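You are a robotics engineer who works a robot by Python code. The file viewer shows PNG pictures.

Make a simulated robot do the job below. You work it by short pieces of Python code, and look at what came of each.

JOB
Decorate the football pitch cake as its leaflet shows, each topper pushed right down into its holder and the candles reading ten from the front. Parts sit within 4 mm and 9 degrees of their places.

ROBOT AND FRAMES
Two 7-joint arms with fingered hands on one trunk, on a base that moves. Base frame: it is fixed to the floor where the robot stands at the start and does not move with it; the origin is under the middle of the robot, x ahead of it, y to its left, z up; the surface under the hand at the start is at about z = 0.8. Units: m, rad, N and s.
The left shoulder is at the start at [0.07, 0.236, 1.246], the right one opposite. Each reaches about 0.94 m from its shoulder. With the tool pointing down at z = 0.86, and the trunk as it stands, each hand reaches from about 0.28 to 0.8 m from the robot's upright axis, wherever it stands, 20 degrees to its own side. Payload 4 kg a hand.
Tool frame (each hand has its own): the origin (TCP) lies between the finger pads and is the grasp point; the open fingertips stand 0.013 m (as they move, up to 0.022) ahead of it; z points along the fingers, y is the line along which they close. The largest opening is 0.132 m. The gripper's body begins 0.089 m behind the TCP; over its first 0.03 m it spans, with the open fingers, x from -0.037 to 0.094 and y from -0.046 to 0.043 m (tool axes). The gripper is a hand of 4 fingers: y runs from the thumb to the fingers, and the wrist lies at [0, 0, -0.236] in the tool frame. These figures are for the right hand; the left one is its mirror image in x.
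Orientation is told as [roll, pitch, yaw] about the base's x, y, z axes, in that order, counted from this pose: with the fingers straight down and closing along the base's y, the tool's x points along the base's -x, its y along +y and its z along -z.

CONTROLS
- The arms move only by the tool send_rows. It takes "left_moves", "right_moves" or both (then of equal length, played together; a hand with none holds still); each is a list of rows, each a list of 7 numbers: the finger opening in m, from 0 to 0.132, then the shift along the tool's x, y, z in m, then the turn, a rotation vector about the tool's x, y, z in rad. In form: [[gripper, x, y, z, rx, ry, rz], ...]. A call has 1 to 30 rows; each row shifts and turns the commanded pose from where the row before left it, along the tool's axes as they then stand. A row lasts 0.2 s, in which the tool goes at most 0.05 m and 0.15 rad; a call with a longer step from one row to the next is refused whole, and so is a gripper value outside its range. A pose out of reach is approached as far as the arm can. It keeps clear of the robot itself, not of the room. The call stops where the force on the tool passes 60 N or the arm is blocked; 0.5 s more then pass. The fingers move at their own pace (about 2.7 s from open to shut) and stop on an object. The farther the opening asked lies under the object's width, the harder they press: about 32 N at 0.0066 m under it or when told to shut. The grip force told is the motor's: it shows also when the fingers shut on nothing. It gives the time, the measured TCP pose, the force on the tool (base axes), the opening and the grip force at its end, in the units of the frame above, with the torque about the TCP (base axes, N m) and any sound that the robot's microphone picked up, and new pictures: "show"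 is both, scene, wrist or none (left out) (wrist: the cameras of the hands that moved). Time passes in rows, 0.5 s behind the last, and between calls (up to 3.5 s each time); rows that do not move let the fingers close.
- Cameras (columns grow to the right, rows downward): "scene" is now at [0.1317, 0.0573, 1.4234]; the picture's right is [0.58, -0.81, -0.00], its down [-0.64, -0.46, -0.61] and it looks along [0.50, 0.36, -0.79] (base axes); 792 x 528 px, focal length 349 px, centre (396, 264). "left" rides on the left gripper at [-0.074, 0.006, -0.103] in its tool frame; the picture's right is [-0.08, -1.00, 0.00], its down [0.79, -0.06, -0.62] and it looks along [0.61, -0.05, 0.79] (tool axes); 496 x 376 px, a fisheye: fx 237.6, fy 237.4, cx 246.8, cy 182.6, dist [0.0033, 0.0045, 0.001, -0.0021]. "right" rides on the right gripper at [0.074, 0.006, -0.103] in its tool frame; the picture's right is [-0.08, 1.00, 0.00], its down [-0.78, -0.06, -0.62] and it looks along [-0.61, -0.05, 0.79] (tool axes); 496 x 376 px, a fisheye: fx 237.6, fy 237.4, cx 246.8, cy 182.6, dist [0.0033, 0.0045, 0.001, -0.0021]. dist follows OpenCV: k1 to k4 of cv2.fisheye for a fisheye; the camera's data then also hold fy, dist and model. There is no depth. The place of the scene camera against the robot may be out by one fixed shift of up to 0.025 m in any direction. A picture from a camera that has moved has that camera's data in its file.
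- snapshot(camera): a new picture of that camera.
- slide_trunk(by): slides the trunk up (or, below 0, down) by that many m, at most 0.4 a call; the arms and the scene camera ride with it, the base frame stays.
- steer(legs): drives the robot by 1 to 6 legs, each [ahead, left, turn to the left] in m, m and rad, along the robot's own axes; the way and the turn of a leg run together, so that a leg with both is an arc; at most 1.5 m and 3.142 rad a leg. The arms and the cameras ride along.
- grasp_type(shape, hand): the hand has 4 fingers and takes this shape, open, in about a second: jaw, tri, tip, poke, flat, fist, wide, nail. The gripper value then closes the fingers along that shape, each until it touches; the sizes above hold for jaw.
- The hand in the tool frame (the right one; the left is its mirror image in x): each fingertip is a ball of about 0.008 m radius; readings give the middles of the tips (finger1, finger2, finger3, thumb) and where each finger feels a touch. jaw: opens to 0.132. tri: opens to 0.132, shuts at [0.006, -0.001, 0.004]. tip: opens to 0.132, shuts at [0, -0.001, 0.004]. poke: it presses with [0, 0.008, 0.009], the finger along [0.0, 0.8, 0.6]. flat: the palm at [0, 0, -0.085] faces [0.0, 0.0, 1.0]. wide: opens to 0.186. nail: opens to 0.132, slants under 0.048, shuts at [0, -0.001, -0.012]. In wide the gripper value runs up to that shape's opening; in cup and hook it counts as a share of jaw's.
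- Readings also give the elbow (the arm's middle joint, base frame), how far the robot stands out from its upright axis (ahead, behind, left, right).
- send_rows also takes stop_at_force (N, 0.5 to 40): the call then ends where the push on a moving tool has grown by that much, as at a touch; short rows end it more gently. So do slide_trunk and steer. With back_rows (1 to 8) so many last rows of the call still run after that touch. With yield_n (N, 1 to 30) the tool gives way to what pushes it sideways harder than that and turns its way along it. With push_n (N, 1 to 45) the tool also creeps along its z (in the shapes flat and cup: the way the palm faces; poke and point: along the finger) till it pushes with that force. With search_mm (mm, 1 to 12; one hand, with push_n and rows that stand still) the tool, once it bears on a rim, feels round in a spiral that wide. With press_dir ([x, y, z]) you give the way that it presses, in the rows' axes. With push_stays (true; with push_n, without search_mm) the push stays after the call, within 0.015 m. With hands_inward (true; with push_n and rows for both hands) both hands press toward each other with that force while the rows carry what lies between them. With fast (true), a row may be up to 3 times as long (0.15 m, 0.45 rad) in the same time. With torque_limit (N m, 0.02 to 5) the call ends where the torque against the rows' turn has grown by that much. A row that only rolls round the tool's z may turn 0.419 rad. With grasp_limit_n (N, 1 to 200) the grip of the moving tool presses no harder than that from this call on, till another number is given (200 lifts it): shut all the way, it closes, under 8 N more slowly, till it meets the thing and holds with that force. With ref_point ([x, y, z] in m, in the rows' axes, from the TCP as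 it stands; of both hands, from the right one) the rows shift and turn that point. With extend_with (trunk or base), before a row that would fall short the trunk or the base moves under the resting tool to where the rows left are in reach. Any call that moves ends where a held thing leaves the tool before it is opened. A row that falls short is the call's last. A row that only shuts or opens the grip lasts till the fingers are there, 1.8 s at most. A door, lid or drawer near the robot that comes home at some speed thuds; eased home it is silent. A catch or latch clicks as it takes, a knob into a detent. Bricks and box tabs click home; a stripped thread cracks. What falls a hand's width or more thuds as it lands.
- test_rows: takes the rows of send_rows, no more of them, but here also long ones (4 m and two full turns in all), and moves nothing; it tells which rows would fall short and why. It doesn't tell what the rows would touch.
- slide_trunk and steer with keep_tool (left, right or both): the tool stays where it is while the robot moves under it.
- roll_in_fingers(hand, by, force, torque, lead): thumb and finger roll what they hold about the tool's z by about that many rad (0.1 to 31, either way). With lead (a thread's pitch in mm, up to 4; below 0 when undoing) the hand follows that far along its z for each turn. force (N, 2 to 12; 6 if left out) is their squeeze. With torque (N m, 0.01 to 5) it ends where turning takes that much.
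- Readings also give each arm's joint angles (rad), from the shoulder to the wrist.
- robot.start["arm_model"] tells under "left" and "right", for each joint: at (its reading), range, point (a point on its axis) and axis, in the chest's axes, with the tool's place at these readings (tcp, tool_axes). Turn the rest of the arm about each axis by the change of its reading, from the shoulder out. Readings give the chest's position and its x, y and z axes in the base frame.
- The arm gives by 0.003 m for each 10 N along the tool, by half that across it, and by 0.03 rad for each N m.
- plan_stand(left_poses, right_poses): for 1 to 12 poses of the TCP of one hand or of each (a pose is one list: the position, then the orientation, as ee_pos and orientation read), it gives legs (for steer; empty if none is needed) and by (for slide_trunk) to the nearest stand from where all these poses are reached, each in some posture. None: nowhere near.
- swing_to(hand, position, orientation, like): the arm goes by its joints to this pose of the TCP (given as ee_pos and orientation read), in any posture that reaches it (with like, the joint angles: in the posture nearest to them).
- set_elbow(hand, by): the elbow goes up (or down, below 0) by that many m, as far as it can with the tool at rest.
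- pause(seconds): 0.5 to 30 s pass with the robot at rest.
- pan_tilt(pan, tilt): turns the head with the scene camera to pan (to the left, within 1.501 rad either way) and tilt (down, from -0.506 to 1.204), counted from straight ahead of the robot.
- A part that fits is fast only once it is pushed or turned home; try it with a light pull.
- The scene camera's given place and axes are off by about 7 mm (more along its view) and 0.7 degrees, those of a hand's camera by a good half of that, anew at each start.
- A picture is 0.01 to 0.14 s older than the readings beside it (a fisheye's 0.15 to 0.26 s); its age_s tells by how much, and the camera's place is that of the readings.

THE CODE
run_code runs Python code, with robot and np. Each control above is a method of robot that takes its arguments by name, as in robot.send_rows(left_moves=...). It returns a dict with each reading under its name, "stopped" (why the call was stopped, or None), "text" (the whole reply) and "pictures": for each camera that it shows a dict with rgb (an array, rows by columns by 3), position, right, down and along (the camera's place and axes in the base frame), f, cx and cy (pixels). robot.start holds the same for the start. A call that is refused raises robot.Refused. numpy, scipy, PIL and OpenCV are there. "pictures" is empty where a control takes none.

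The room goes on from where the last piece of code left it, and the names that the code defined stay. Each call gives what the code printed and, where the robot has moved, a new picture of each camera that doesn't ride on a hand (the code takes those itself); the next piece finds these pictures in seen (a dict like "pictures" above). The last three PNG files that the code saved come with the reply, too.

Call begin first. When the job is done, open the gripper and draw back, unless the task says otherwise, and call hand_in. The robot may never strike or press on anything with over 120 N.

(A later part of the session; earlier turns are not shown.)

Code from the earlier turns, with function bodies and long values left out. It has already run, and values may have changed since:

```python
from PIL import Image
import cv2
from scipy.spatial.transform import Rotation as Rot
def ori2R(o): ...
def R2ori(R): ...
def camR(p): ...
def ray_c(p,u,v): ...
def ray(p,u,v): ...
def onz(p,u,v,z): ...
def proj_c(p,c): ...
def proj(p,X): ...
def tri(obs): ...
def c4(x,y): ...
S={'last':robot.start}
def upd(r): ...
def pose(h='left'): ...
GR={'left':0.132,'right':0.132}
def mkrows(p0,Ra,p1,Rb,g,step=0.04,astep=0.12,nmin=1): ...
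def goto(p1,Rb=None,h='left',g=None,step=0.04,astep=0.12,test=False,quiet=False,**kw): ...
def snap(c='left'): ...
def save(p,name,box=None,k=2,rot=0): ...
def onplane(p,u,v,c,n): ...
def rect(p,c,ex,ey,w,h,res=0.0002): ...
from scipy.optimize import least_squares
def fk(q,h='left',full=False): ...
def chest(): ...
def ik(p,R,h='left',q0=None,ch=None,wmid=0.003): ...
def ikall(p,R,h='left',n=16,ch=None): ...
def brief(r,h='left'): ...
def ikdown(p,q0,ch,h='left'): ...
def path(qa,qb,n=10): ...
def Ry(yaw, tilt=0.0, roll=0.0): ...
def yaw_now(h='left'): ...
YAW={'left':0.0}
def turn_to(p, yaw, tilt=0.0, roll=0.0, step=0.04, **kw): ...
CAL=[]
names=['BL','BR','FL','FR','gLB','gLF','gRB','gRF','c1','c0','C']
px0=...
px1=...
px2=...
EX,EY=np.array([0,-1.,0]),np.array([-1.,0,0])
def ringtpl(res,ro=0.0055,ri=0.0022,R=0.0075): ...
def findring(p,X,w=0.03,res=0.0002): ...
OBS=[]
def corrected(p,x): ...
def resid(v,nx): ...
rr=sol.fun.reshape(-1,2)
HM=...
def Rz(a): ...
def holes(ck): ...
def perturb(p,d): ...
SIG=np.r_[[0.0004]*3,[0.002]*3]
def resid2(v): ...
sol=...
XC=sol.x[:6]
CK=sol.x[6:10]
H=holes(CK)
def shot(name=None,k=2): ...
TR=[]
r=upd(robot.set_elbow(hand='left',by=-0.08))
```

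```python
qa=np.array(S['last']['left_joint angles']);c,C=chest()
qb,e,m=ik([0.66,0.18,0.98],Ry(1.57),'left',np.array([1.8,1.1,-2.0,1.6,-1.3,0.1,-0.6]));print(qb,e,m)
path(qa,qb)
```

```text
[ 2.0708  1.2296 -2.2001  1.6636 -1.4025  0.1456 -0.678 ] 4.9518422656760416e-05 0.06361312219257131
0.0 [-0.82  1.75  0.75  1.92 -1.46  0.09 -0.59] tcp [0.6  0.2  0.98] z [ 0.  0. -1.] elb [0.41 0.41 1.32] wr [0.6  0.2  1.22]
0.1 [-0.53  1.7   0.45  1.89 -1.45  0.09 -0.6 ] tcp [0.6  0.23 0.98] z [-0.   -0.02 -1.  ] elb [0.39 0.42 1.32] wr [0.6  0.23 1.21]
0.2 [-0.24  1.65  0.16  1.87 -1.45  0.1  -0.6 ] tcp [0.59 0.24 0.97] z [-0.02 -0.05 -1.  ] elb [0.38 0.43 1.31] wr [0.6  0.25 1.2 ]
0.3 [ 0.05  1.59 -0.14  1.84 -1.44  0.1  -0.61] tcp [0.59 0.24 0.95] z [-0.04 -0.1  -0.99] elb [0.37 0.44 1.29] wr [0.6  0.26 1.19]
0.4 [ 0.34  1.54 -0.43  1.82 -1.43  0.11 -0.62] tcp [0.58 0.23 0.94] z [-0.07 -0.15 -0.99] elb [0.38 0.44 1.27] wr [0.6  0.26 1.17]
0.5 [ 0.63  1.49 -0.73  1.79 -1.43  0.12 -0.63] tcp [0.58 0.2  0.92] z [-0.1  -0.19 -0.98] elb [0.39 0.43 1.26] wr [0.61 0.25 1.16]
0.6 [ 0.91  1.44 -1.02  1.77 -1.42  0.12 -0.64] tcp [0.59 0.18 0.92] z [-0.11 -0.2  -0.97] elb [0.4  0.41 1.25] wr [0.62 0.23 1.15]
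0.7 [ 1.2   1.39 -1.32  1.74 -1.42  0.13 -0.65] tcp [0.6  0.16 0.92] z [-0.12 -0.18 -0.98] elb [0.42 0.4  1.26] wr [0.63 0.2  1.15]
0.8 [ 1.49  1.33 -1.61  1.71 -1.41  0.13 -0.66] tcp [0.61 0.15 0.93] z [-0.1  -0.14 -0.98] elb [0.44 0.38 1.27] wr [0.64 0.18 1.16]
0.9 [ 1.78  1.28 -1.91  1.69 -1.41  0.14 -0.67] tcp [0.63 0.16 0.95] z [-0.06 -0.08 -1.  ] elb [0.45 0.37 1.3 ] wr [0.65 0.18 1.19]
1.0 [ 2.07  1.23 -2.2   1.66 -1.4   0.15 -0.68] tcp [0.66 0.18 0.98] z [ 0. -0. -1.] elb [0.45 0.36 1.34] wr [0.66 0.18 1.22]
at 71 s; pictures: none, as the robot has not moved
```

```python
for pa,pb in[([0.55,0.02,0.97],[0.62,-0.02,0.97]),([0.62,0.20,1.03],[0.68,0.16,1.01])]:
    q1_,e,m=ik(pa,Ry(1.57),'left',qa);print(q1_,e,m)
    qb,e,m=ik(pb,Ry(1.57),'left',np.array([1.8,1.1,-2.0,1.6,-1.3,0.1,-0.6]));print(qb,e,m)
    path(q1_,qb,6)
```

```text
[-0.8498  2.3565  0.5627  2.0855 -0.9521  0.2174  0.0427] 4.7298845753526403e-05 0.20909656985978442
[ 1.9719  0.7855 -2.1782  1.7393 -1.2138  0.2233 -0.1646] 2.171381662824081e-05 0.2522905321440636
0.0 [-0.85  2.36  0.56  2.09 -0.95  0.22  0.04] tcp [0.55 0.02 0.97] z [-0. -0. -1.] elb [0.48 0.25 1.43] wr [0.55 0.02 1.21]
0.17 [-0.38  2.09  0.11  2.03 -1.    0.22  0.01] tcp [0.61 0.16 1.01] z [ 0.1  -0.04 -0.99] elb [0.41 0.36 1.44] wr [0.59 0.17 1.24]
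0.33 [ 0.09  1.83 -0.35  1.97 -1.04  0.22 -0.03] tcp [0.6  0.21 0.97] z [ 0.06 -0.2  -0.98] elb [0.36 0.43 1.37] wr [0.59 0.26 1.2 ]
0.5 [ 0.56  1.57 -0.81  1.91 -1.08  0.22 -0.06] tcp [0.57 0.15 0.92] z [-0.05 -0.38 -0.92] elb [0.37 0.44 1.28] wr [0.58 0.24 1.13]
0.67 [ 1.03  1.31 -1.26  1.85 -1.13  0.22 -0.1 ] tcp [0.55 0.04 0.9 ] z [-0.19 -0.43 -0.88] elb [0.43 0.38 1.23] wr [0.6  0.14 1.1 ]
0.83 [ 1.5   1.05 -1.72  1.8  -1.17  0.22 -0.13] tcp [ 0.55 -0.03  0.91] z [-0.22 -0.28 -0.93] elb [0.49 0.3  1.27] wr [0.61 0.03 1.13]
1.0 [ 1.97  0.79 -2.18  1.74 -1.21  0.22 -0.16] tcp [ 0.62 -0.02  0.97] z [-0. -0. -1.] elb [0.51 0.23 1.37] wr [ 0.62 -0.02  1.21]
[-0.3425  2.1811  0.0132  1.9101 -1.0105  0.4118 -0.5002] 1.960485634995163e-05 0.384565735330229
[ 2.1607  1.1182 -2.2887  1.5906 -1.3896  0.2416 -0.6686] 4.57871101768519e-05 0.07648185022516252
0.0 [-0.34  2.18  0.01  1.91 -1.01  0.41 -0.5 ] tcp [0.62 0.2  1.03] z [ 0. -0. -1.] elb [0.4  0.35 1.46] wr [0.62 0.2  1.27]
0.17 [ 0.07  2.   -0.37  1.86 -1.07  0.38 -0.53] tcp [0.61 0.28 1.02] z [ 0.03 -0.1  -0.99] elb [0.35 0.42 1.42] wr [0.61 0.3  1.26]
0.33 [ 0.49  1.83 -0.75  1.8  -1.14  0.36 -0.56] tcp [0.6  0.29 0.97] z [-0.   -0.23 -0.97] elb [0.33 0.45 1.35] wr [0.6  0.34 1.2 ]
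0.5 [ 0.91  1.65 -1.14  1.75 -1.2   0.33 -0.58] tcp [0.59 0.23 0.93] z [-0.07 -0.33 -0.94] elb [0.35 0.45 1.29] wr [0.61 0.31 1.15]
0.67 [ 1.33  1.47 -1.52  1.7  -1.26  0.3  -0.61] tcp [0.6  0.17 0.92] z [-0.14 -0.33 -0.93] elb [0.4  0.42 1.27] wr [0.63 0.25 1.14]
0.83 [ 1.74  1.3  -1.91  1.64 -1.33  0.27 -0.64] tcp [0.63 0.14 0.94] z [-0.13 -0.21 -0.97] elb [0.44 0.38 1.3 ] wr [0.66 0.19 1.17]
1.0 [ 2.16  1.12 -2.29  1.59 -1.39  0.24 -0.67] tcp [0.68 0.16 1.01] z [ 0. -0. -1.] elb [0.46 0.34 1.36] wr [0.68 0.16 1.25]
at 71 s; pictures: none, as the robot has not moved
```

```python
turn_to([0.54,-0.02,1.02],1.57)
qa=np.array(S['last']['left_joint angles'])
pb=[0.60,-0.06,1.0]
qb,e,m=ik(pb,Ry(1.57),'left',np.array([2.0,0.8,-2.1,1.7,-1.3,0.1,-0.2]));print(qb,e,m);path(qa,qb,6)
```

```text
t=72.9 stop=None pos=[0.5387, -0.0174, 1.0212] ori=[0.001, 0.0, 1.573] F=[-0.3, -0.5, -1.0] T=[-0.03, 0.03, 0.01] gap=0.1321 gf=0.1 q=[-0.843, 2.374, 0.777, 2.1, -1.112, 0.309, 0.129]
[ 2.0549  0.6864 -2.1967  1.7722 -1.1999  0.3008 -0.0474] 1.9944571685454734e-05 0.2661661998767555
0.0 [-0.84  2.37  0.78  2.1  -1.11  0.31  0.13] tcp [ 0.54 -0.02  1.03] z [ 0. -0. -1.] elb [0.48 0.24 1.44] wr [ 0.53 -0.02  1.26]
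0.17 [-0.36  2.09  0.28  2.05 -1.13  0.31  0.1 ] tcp [0.61 0.13 1.06] z [ 0.09 -0.07 -0.99] elb [0.4  0.36 1.44] wr [0.59 0.14 1.29]
0.33 [ 0.12  1.81 -0.21  1.99 -1.14  0.31  0.07] tcp [0.6  0.18 1.02] z [ 0.05 -0.27 -0.96] elb [0.36 0.43 1.36] wr [0.59 0.24 1.25]
0.5 [ 0.61  1.53 -0.71  1.94 -1.16  0.3   0.04] tcp [0.57 0.1  0.96] z [-0.08 -0.47 -0.88] elb [0.38 0.43 1.27] wr [0.59 0.21 1.17]
0.67 [ 1.09  1.25 -1.21  1.88 -1.17  0.3   0.01] tcp [ 0.54 -0.02  0.94] z [-0.25 -0.5  -0.83] elb [0.45 0.37 1.23] wr [0.6  0.1  1.14]
0.83 [ 1.57  0.97 -1.7   1.83 -1.19  0.3  -0.02] tcp [ 0.53 -0.08  0.95] z [-0.27 -0.31 -0.91] elb [0.5  0.28 1.28] wr [ 0.59 -0.01  1.17]
1.0 [ 2.05  0.69 -2.2   1.77 -1.2   0.3  -0.05] tcp [ 0.6  -0.06  1.  ] z [ 0. -0. -1.] elb [0.5 0.2 1.4] wr [ 0.6  -0.06  1.24]
at 73 s; pictures: scene
```

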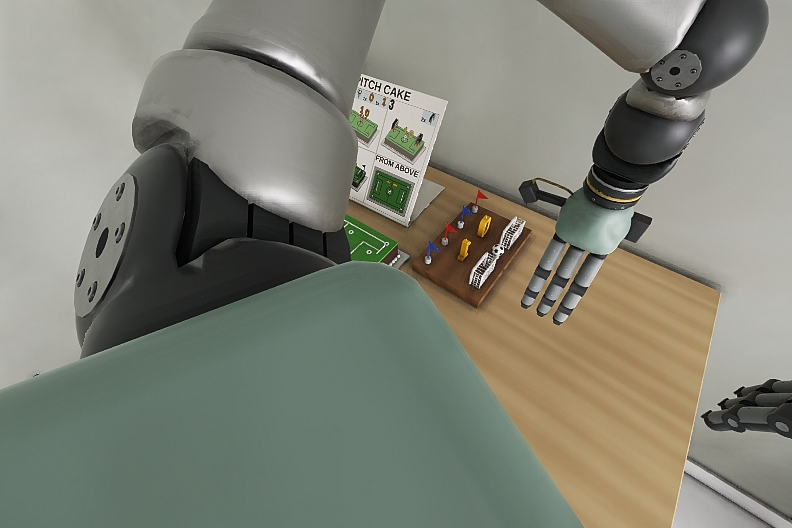

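```python
def swing(p,yaw,q,tilt=0):
    r=upd(robot.swing_to(hand='left',position=[float(x) for x in p],orientation=[0,-tilt,float((yaw+np.pi)%(2*np.pi)-np.pi)],like=[float(x) for x in q])); brief(r); YAW['left']=yaw; return r
try:
    swing(pb,1.57,qb)
except robot.Refused as ex_: print(ex_)
```

```text
t=79.6 stop=None pos=[0.5994, -0.0592, 1.0012] ori=[-0.001, -0.001, 1.568] F=[-0.3, -0.4, 0.5] T=[-0.01, 0.02, 0.02] gap=0.1321 gf=0.1 q=[2.016, 0.71, -2.126, 1.78, -1.253, 0.271, -0.052]
at 80 s; pictures: scene
```

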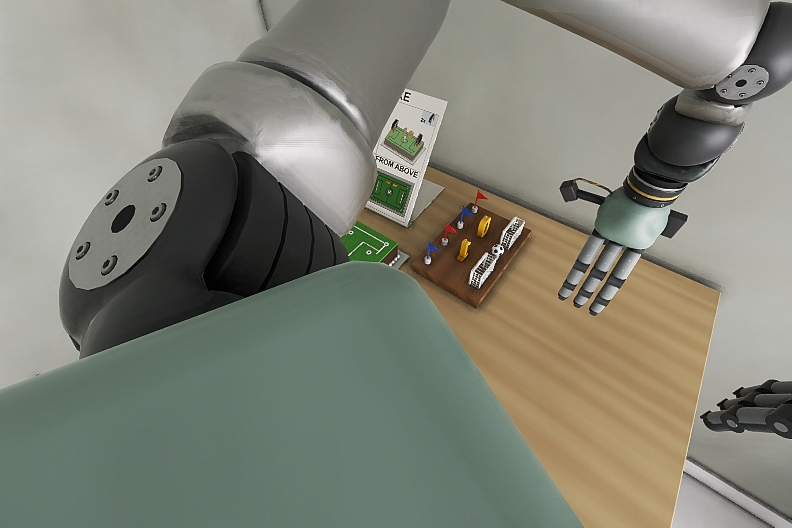

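```python
turn_to([0.69,0.17,0.945],1.57); TR.append(shot('t1.png',3))
turn_to([0.66,0.16,0.945],3.14); TR.append(shot('t2.png',3))
turn_to([0.69,0.13,0.945],4.71); TR.append(shot('t3.png',3))
```

```text
t=81.5 stop=None pos=[0.6897, 0.1708, 0.9426] ori=[0.001, -0.001, 1.568] F=[0.2, -0.3, -0.6] T=[0.04, -0.01, -0.01] gap=0.1321 gf=0.1 q=[2.025, 1.126, -2.309, 1.548, -1.25, 0.195, -0.691]
t=85.7 stop=None pos=[0.6613, 0.1598, 0.9436] ori=[-0.004, 0.0, 3.141] F=[0.1, 0.2, -0.5] T=[0.02, 0.03, 0.0] gap=0.1321 gf=0.0 q=[1.92, 1.199, -2.122, 1.665, -1.335, 0.098, 0.942]
t=90.0 stop=None pos=[0.6893, 0.1296, 0.9438] ori=[0.002, 0.0, -1.572] F=[0.1, 0.2, 0.3] T=[0.02, 0.02, 0.02] gap=0.1321 gf=0.0 q=[1.792, 1.101, -1.976, 1.527, -1.367, 0.105, 2.489]
at 91 s; pictures: scene, t1.png, t2.png, t3.png
```

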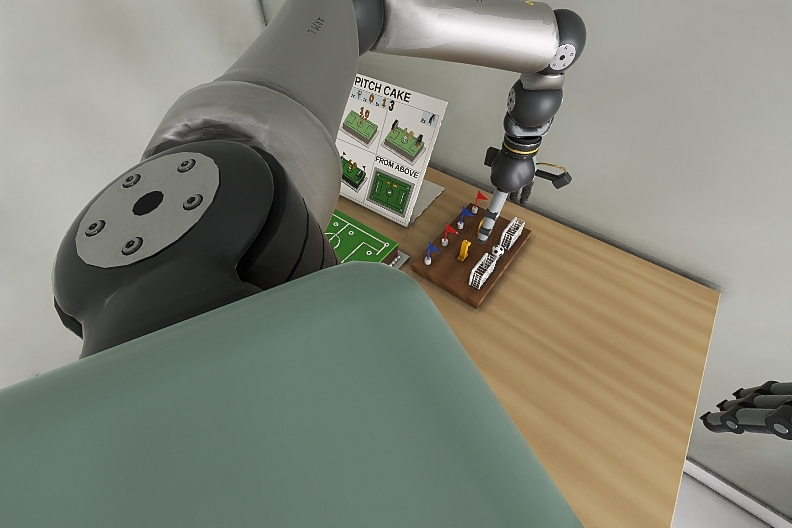

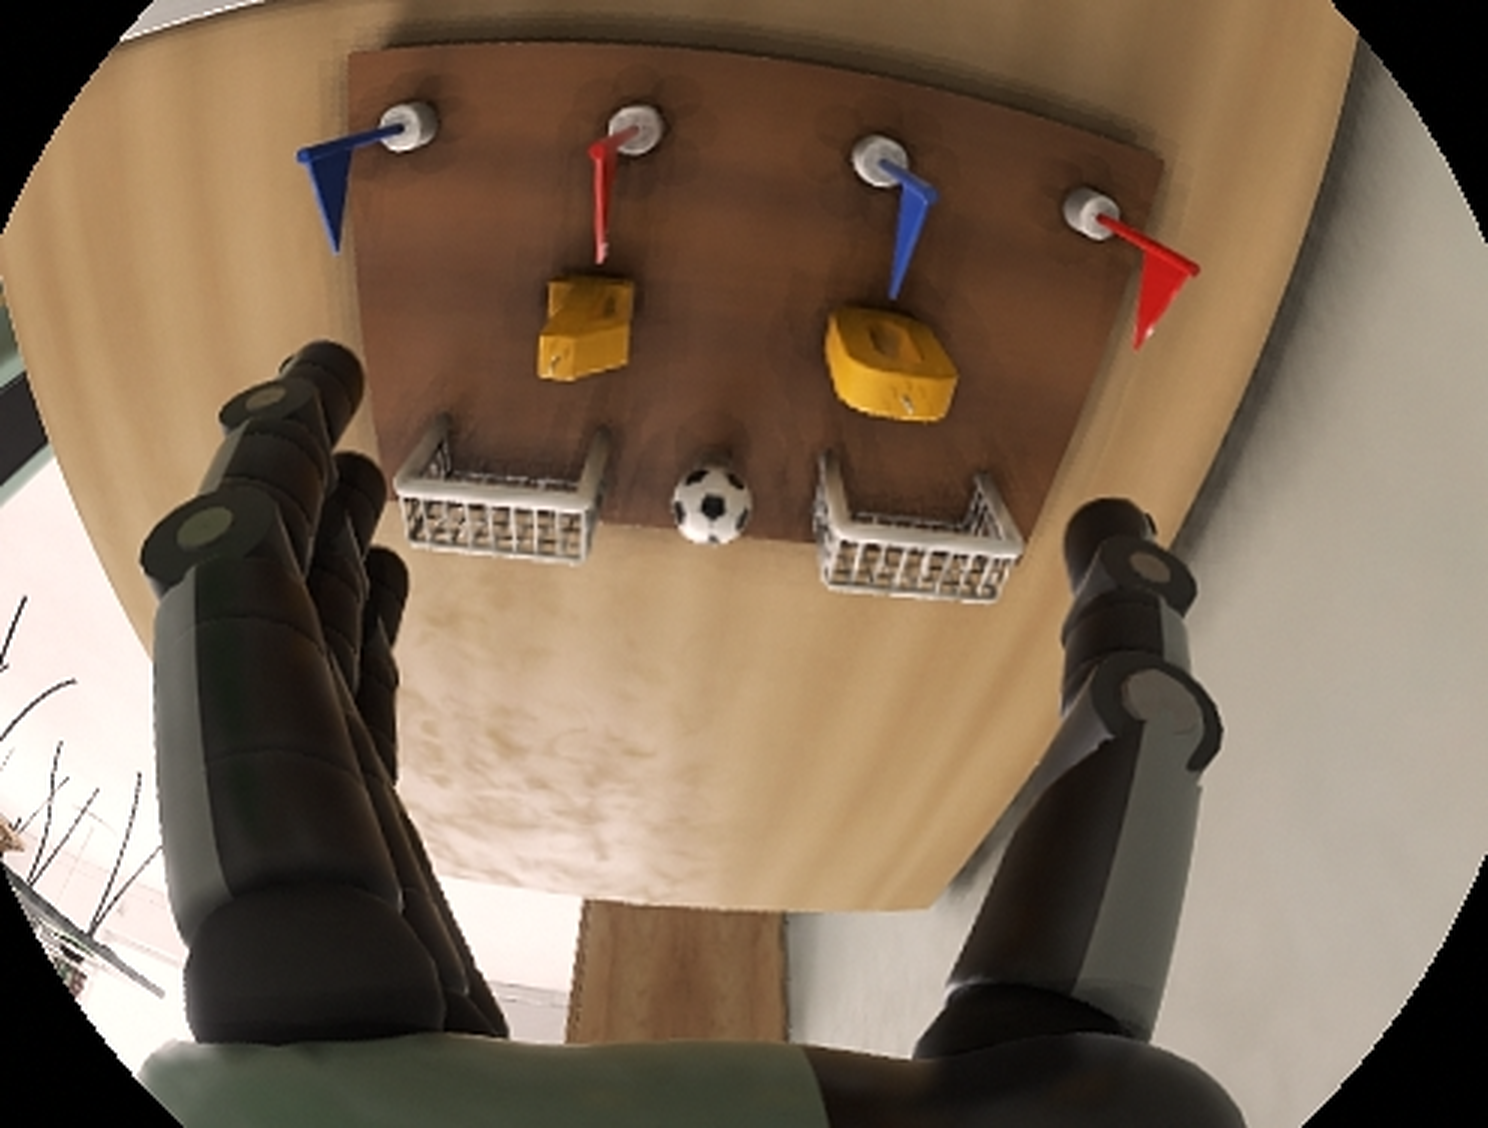

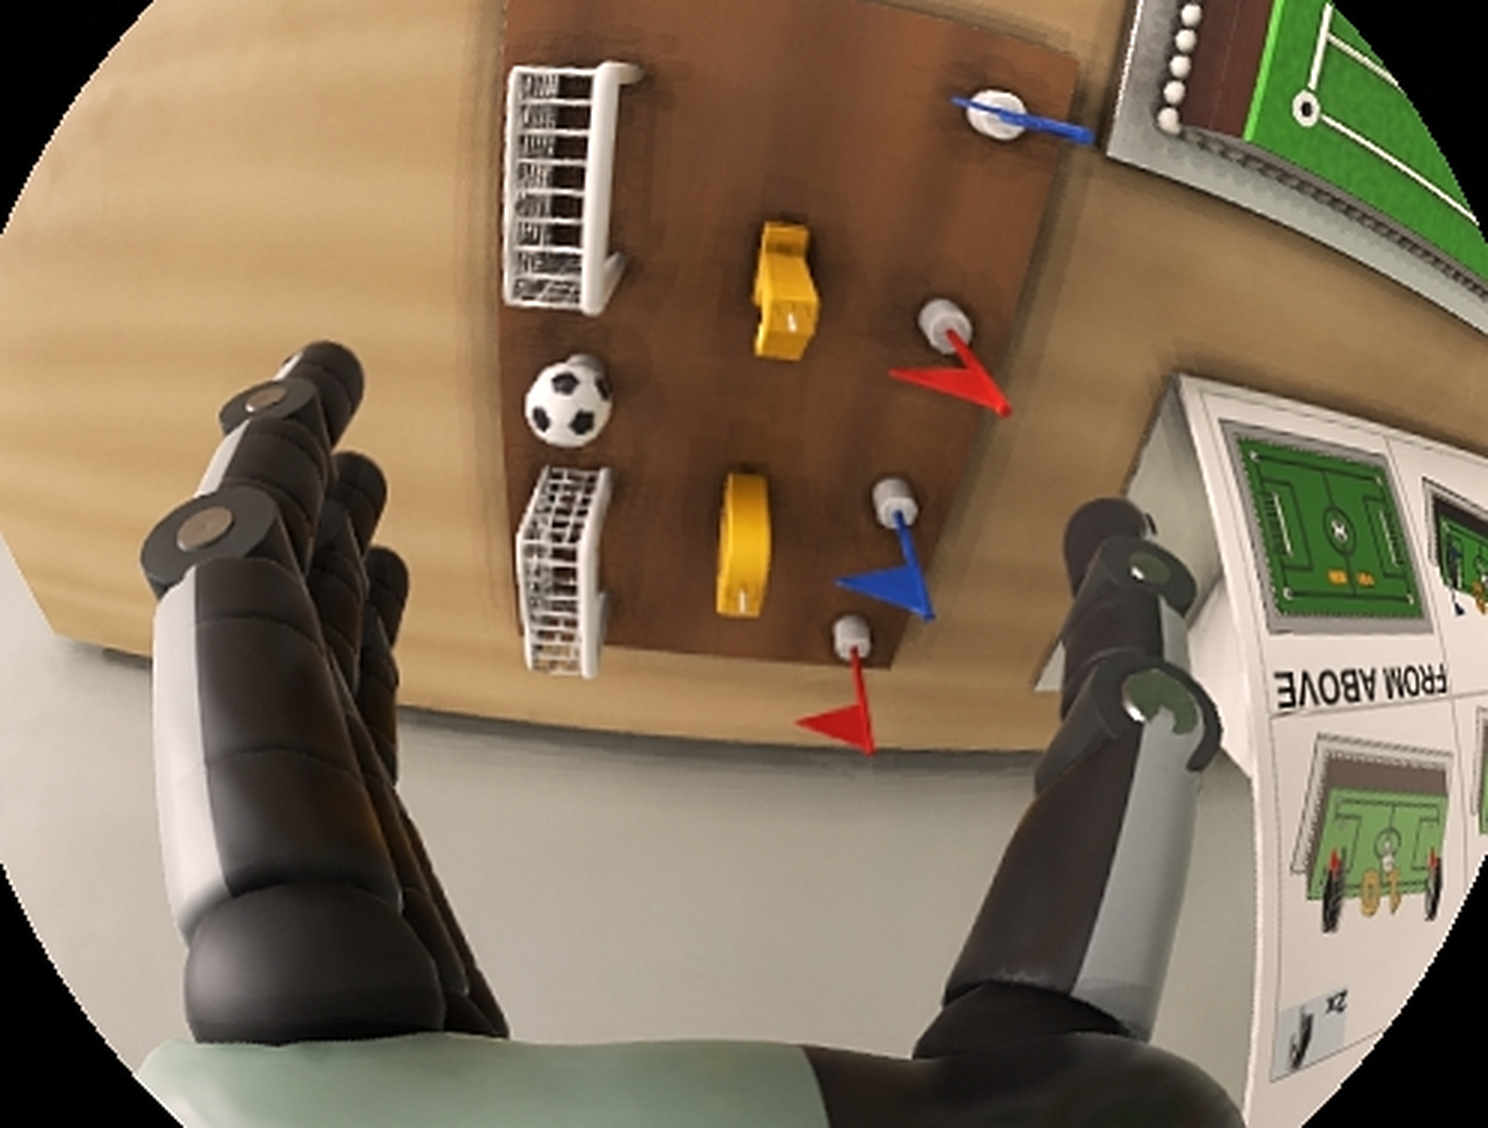

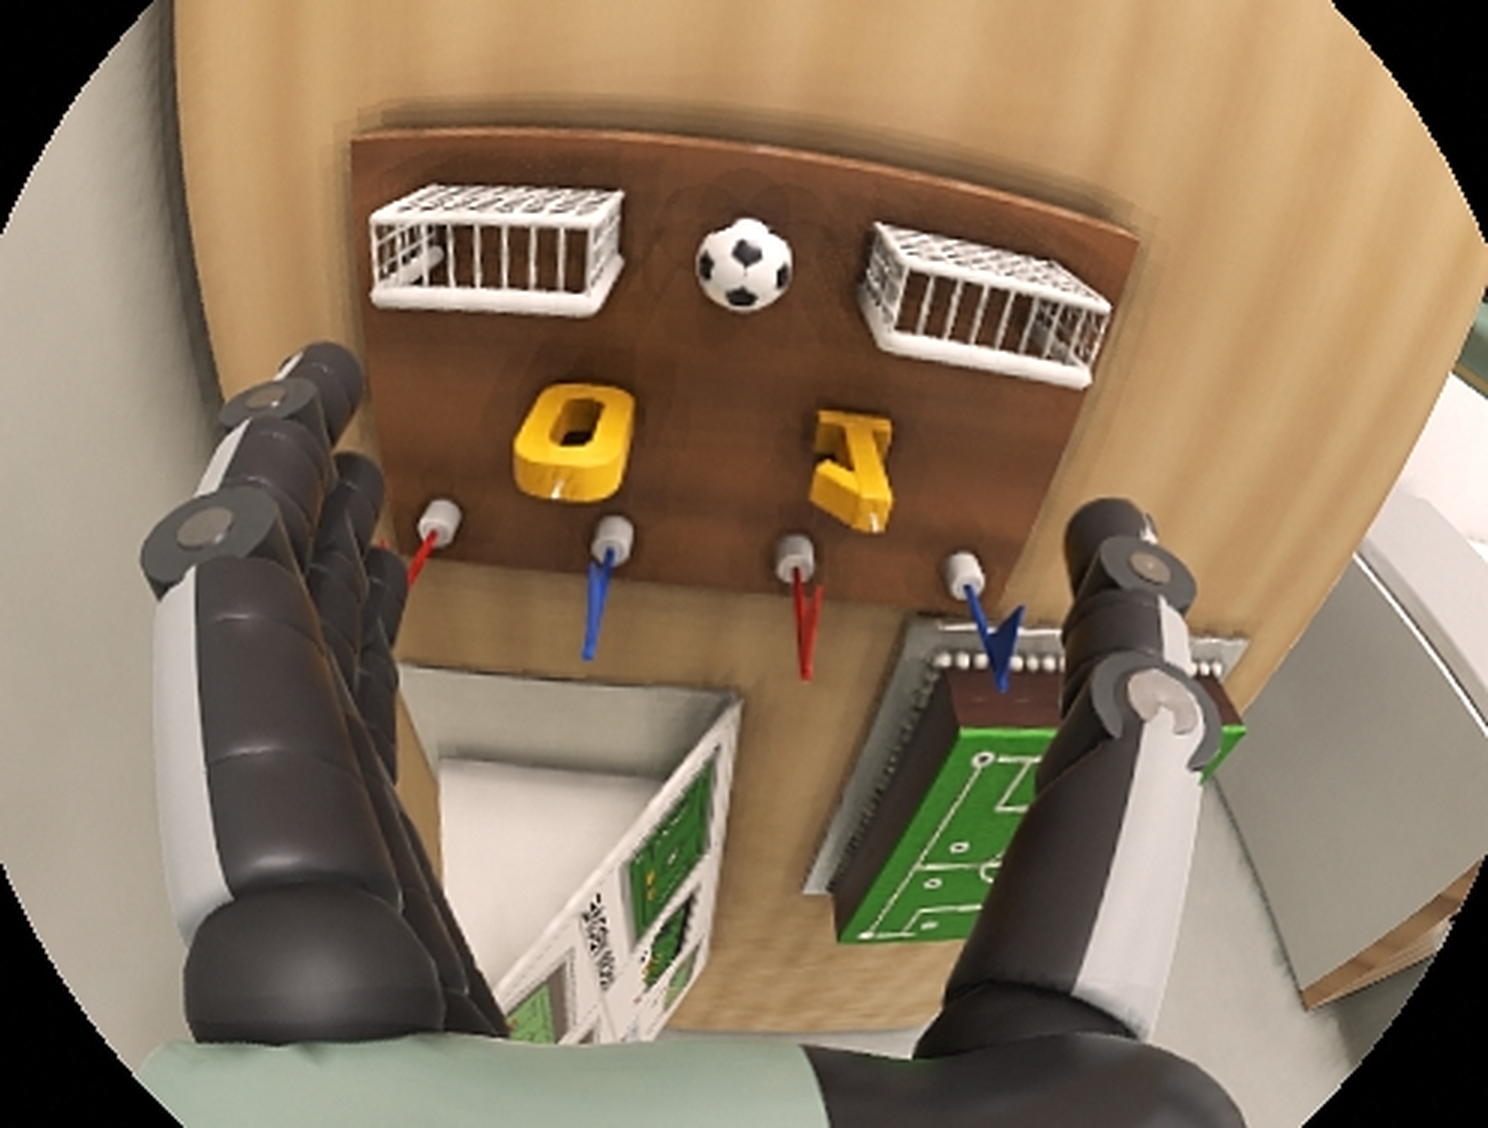

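```python
def T3(d,k=3):
    return tri([(TR[i],(x+.5)/k-.5,(y+.5)/k-.5) for i,(x,y) in d.items()])
F={
'b1_top':{0:(693,232),1:(301,155),2:(1090,136),3:(1003,689)},
'b1_tip':{0:(685,312),1:(336,254),2:(952,100),3:(1023,605)},
'b1_col':{0:(702,195),1:(401,128),2:(1003,117),3:(968,585)},
'r1_top':{0:(947,270),1:(596,151),2:(1008,411),3:(806,678)},
'r1_tip':{0:(917,345),1:(600,262),2:(889,373),3:(820,586)},
'r1_col':{0:(908,228),1:(633,131),2:(950,333),3:(796,569)},
'b2_top':{0:(1155,322),1:(933,194),2:(930,615),3:(588,657)},
'b2_tip':{0:(1110,383),1:(893,298),2:(835,583),3:(593,560)},
'b2_col':{0:(1085,269),1:(884,163),2:(898,513),3:(611,550)},
'r2_top':{0:(1301,371),1:(1195,269),2:(872,752)},
'r2_tip':{0:(1256,421),1:(1138,349),2:(794,722),3:(382,540)},
'r2_col':{0:(1224,315),1:(1100,219),2:(854,649),3:(434,532)},
'ball':{0:(925,525),1:(712,505),2:(568,403),3:(744,267)},
'one_wick':{0:(863,424),1:(552,364),2:(793,329),3:(874,528)},
'zero_wick':{0:(1108,460),1:(911,411),2:(743,610),3:(557,497)},
'g1_barF':{0:(683,507),1:(401,484),2:(608,69),3:(1084,379)},
'g1_barB':{0:(843,523),1:(588,505),2:(593,306),3:(885,340)},
'g1_netF':{0:(678,557),1:(409,545),2:(513,70),3:(1108,304)},
'g1_netB':{0:(832,570),1:(582,560),2:(507,300),3:(908,258)},
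'g2_barF':{1:(838,528),2:(591,540),3:(588,308)},
'g2_barB':{1:(1015,549),2:(590,670),3:(379,297)},
'g2_netF':{1:(828,588),2:(521,537),3:(590,222)},
'g2_netB':{1:(993,600),2:(529,669),3:(374,216)},
'g1_footF':{0:(686,445),1:(443,422),2:(636,73)},
'g1_footB':{0:(831,462),1:(602,434),2:(620,259)},
'trayFL':{0:(641,114),1:(350,54),2:(1078,58)},
'trayBL':{0:(1266,265),1:(1164,159),2:(892,668)},
'trayFR':{0:(615,516),3:(1139,238)},
'trayBR':{2:(518,634),3:(352,141)},
}
TP={}
for n_,d in F.items():
    X,res=T3(d);TP[n_]=X;print(n_,X,np.abs(res).max())
```

```text
b1_top [0.5883 0.2307 0.8915] 1.7
b1_tip [0.587  0.2029 0.8784] 1.0
b1_col [0.5882 0.2307 0.836 ] 1.0
r1_top [0.6578 0.2274 0.8913] 1.4
r1_tip [0.6569 0.1992 0.8785] 0.7
r1_col [0.6581 0.2271 0.8369] 0.7
b2_top [0.7279 0.2241 0.8906] 0.9
b2_tip [0.727  0.1958 0.8777] 1.0
b2_col [0.728  0.224  0.8362] 0.6
r2_top [0.7963 0.2208 0.8916] 1.0
r2_tip [0.7972 0.1929 0.8777] 0.6
r2_col [0.7977 0.2203 0.8369] 0.6
ball [0.6871 0.1112 0.8478] 1.3
one_wick [0.6452 0.1731 0.8824] 2.0
zero_wick [0.7349 0.1688 0.8832] 1.1
g1_barF [0.5883 0.1255 0.8671] 1.0
g1_barB [0.6489 0.1223 0.8667] 1.6
g1_netF [0.5874 0.1023 0.8674] 1.5
g1_netB [0.6471 0.0996 0.8667] 0.7
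g2_barF [0.7267 0.1196 0.8666] 1.8
g2_barB [0.7868 0.116  0.8671] 1.0
g2_netF [0.7266 0.0964 0.8675] 1.3
g2_netB [0.786  0.0932 0.868 ] 0.5
g1_footF [0.5878 0.1264 0.8257] 1.2
g1_footB [0.647  0.1236 0.8255] 0.7
trayFL [0.5641 0.2566 0.8224] 0.7
trayBL [0.8216 0.2447 0.8251] 0.5
trayFR [0.5564 0.0872 0.8228] 0.6
trayBR [0.8148 0.0752 0.8238] 0.5
at 91 s; pictures: none, as the robot has not moved
```

```python
turn_to([0.62,-0.03,0.98],3.14)
r=upd(robot.grasp_type(shape='tip',hand='left'));print(r['left_fingertips'])
def grip(g,n=3,h='left',**kw):
    GR[h]=g
    r=upd(robot.send_rows(**{h+'_moves':[[g,0,0,0,0,0,0]]*n},**kw))
    print('gap',r[h+'_finger_gap'],'gf',r[h+'_grip_force'],'F',r[h+'_ft_force'],'T',r[h+'_wrist_torque'],'tips',r[h+'_fingertips'],{k:r[k] for k in r if 'touch' in k or 'sound' in k or 'heard' in k},r['stopped'])
    return r
def toolrect(p,x=0.0,zc=-0.035,w=0.2,h=0.13,res=0.0002):
    R=p['tR'];im=rect(p,p['tp']+R@np.array([x,0,zc]),R[:,1],R[:,2],w,h,res).copy()
    for yy in np.arange(-0.1,0.101,0.01):
        u=int((yy+w/2)/res);cv2.line(im,(u,0),(u,im.shape[0]),(0,200,255) if abs(yy)>1e-6 else (255,0,0),1)
    for zz in np.arange(-0.1,0.05,0.01):
        v=int((zz-zc+h/2)/res);cv2.line(im,(0,v),(im.shape[1],v),(0,200,255) if abs(zz)>1e-6 else (255,0,0),1)
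    return im
grip(0.03); pA=shot('a.png',2); 
grip(0.012); pB=shot()
Image.fromarray(np.vstack([toolrect(pA),toolrect(pB)])).save('b.png')
```

```text
t=94.0 stop=None pos=[0.6205, -0.03, 0.9802] ori=[0.0, 0.001, 3.132] F=[0.1, -0.8, 0.1] T=[0.01, -0.03, 0.03] gap=0.1321 gf=0.0 q=[1.944, 0.789, -2.089, 1.737, -1.283, 0.211, 1.401]
[[-0.0233, 0.1011, -0.0112], [0.0002, 0.0737, 0.0049], [0.0231, 0.1007, -0.0112], [0.0002, -0.0756, 0.0032]]
gap 0.0298 gf 0.0 F [-1.0, -0.3, 0.2] T [0.0, 0.0, 0.02] tips [[-0.0228, 0.1019, -0.012], [0.0001, 0.0226, 0.0049], [0.0228, 0.1021, -0.0119], [0.0001, -0.025, 0.0039]] {} None
gap 0.011 gf 0.1 F [-0.3, 0.5, -0.4] T [0.0, 0.03, 0.0] tips [[-0.0233, 0.0977, -0.0093], [0.0003, 0.0139, 0.0052], [0.0226, 0.0982, -0.0093], [-0.0001, -0.0146, 0.004]] {} None
at 101 s; pictures: scene, a.png, b.png
```

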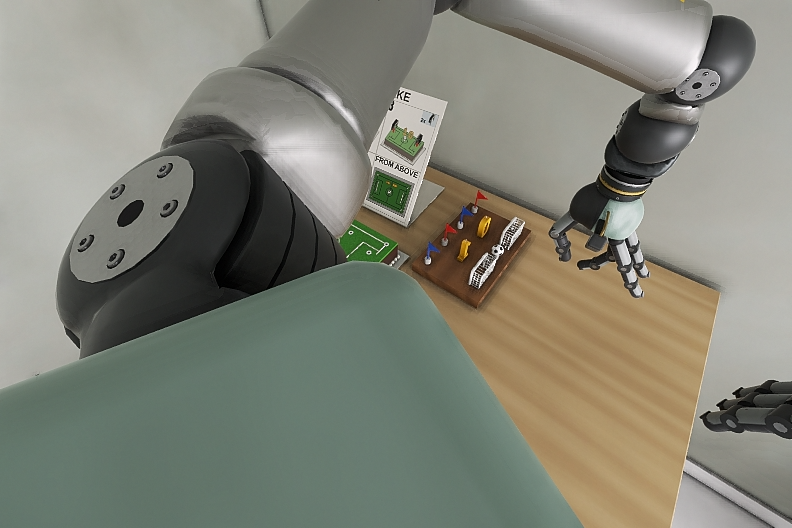

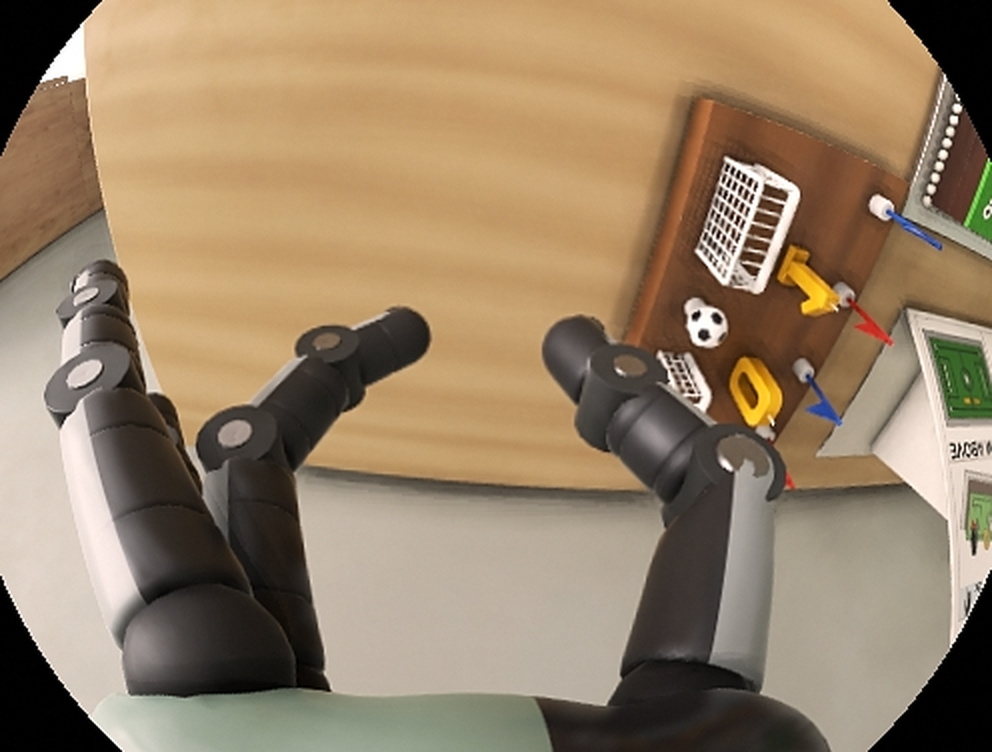

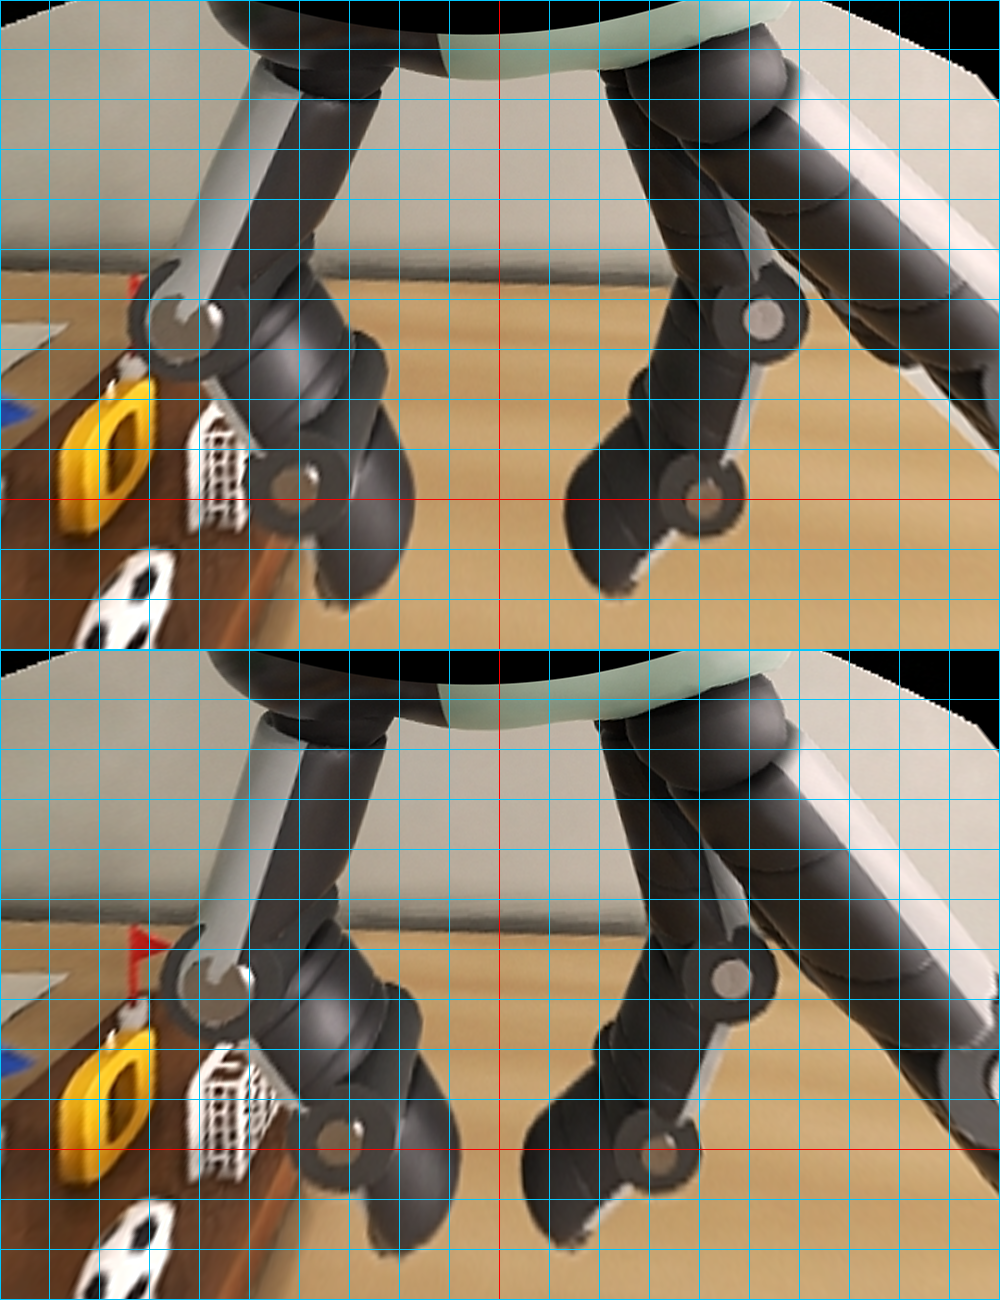

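```python
def gridrect(p,c,ex_,ey_,w,h,res=0.0001,gs=0.01):
    im=rect(p,np.array(c,float),np.array(ex_,float),np.array(ey_,float),w+1e-9,h+1e-9,res).copy()
    ov=im.copy()
    for k in range(-20,21):
        u=int(round((k*gs+w/2)/res));v=int(round((k*gs+h/2)/res));col=(255,0,255) if k==0 else (0,220,255)
        cv2.line(ov,(u,0),(u,im.shape[0]),col,1);cv2.line(ov,(0,v),(im.shape[1],v),col,1)
    return cv2.addWeighted(ov,0.45,im,0.55,0)
TY=-0.048;tx=Rz(TY)[:,0];ty=Rz(TY)[:,1];DN=np.array([0,0,-1.])
one=np.r_[TP['one_wick'][:2],0.853];zero=np.r_[TP['zero_wick'][:2],0.853]
ims=[gridrect(TR[3],one-0.006*ty,tx,DN,0.06,0.08),gridrect(TR[3],zero-0.006*ty,tx,DN,0.06,0.08)]
Image.fromarray(np.hstack(ims)).save('a.png')
ims=[gridrect(pA,np.r_[TP['ball'][:2],0.843],tx,DN,0.06,0.08),gridrect(pA,np.r_[(TP['g1_netF'][:2]+TP['g1_netB'][:2])/2,0.843],tx,DN,0.08,0.08)]
Image.fromarray(np.hstack(ims)).save('b.png')
```

```text
at 101 s; pictures: a.png, b.png
```

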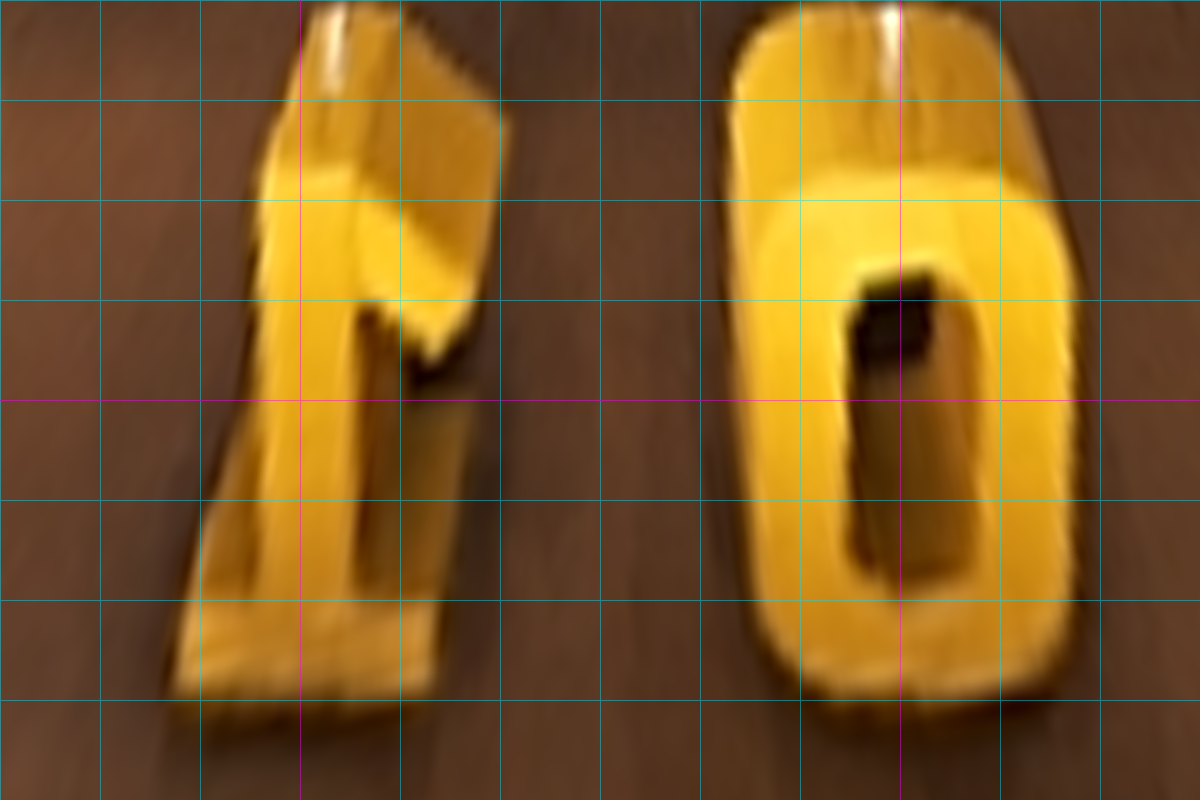

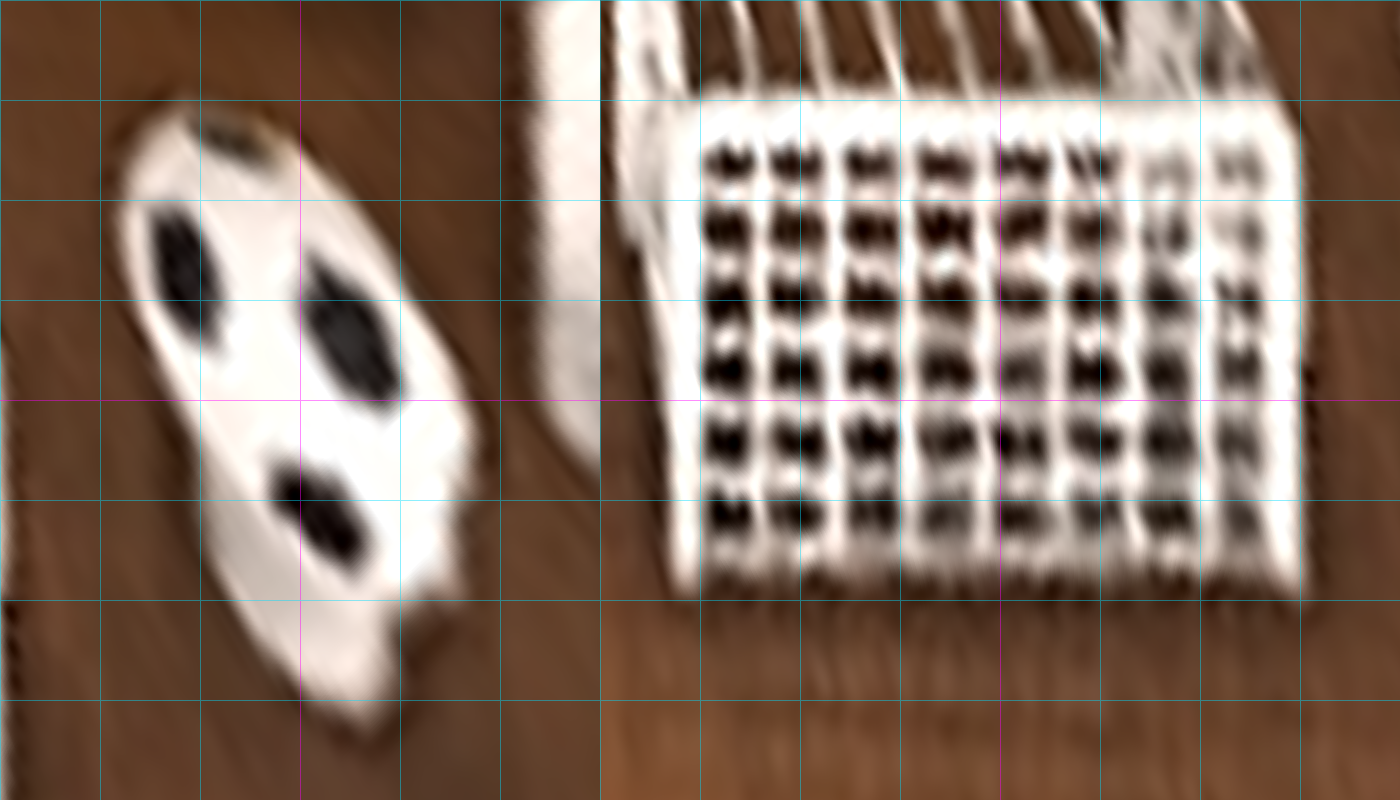

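```python
from PIL import ImageDraw
def view(p,name=None,box=(166,100,326,260),k=6,lines=(),pts=()):
    im=Image.fromarray(p['rgb']).crop(box);im=im.resize((im.width*k,im.height*k),Image.BICUBIC);d=ImageDraw.Draw(im)
    f=lambda X:[((u-box[0]+.5)*k,(v-box[1]+.5)*k) for u,v in proj(p,X)]
    for L,col in lines: d.line(f(np.array(L)),fill=col,width=1)
    for X,col in pts:
        for u,v in f(X): d.line([(u-5,v),(u+5,v)],fill=col);d.line([(u,v-5),(u,v+5)],fill=col)
    if name: im.save(name)
    return im
def unview(x,y,box=(166,100,326,260),k=6): return x/k-.5+box[0],y/k-.5+box[1]
def circ(c,r,n=(0,0,1)):
    n=np.array(n,float);n/=np.linalg.norm(n);a=np.cross(n,[1,0.1,0.01]);a/=np.linalg.norm(a);b=np.cross(n,a);t=np.linspace(0,2*np.pi,41)[:,None]
    return np.array(c)+r*(np.cos(t)*a+np.sin(t)*b)
def hcat(ims,name):
    W=sum(i.width for i in ims);o=Image.new('RGB',(W,max(i.height for i in ims)));x=0
    for i in ims: o.paste(i,(x,0));x+=i.width
    o.save(name)
PC=np.array([0,-0.0008,0.0045])   # pinch centre in the tool frame
def tcp_for(X,R): return np.array(X)-R@PC
def settle(p,R,tol=0.0007,n=2,**kw):
    for i in range(n):
        p0,R0_=pose()
        if np.linalg.norm(p0-p)<tol and np.linalg.norm(Rot.from_matrix(R0_.T@R).as_rotvec())<0.005: break
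        goto(p,R,quiet=True,**kw)
    brief(S['last'])
GR['left']=0.042
yw=np.pi+TY;Rg=Ry(yw)
pg=tcp_for(TP['ball'],Rg)
turn_to(pg+[0,0,0.08],yw)
goto(pg+[0,0,0.035],Rg,step=0.015); settle(pg+[0,0,0.035],Rg)
p=shot('l.png');view(p,'a.png',lines=[(circ(TP['ball'],0.0125,TP['ball']-p['position']),'red')],pts=[(TP['ball'],'red')])
```

```text
t=102.3 stop=None pos=[0.6885, 0.1122, 0.9304] ori=[-0.002, 0.002, 3.091] F=[0.8, -0.8, 0.0] T=[0.04, 0.06, 0.0] gap=0.0411 gf=0.1 q=[1.925, 1.014, -2.243, 1.552, -1.203, 0.187, 0.958]
t=103.4 stop=None pos=[0.6861, 0.108, 0.8879] ori=[0.0, 0.0, 3.097] F=[-0.5, 0.7, -0.3] T=[0.0, -0.01, 0.02] gap=0.0411 gf=0.1 q=[1.794, 1.002, -2.196, 1.513, -1.14, 0.141, 0.96]
t=104.7 stop=None pos=[0.6877, 0.1087, 0.8877] ori=[0.001, -0.003, 3.097] F=[-0.5, 1.3, -0.6] T=[-0.01, -0.01, 0.0] gap=0.0411 gf=0.1 q=[1.791, 1.002, -2.194, 1.504, -1.141, 0.145, 0.955]
at 105 s; pictures: scene, l.png, a.png
```

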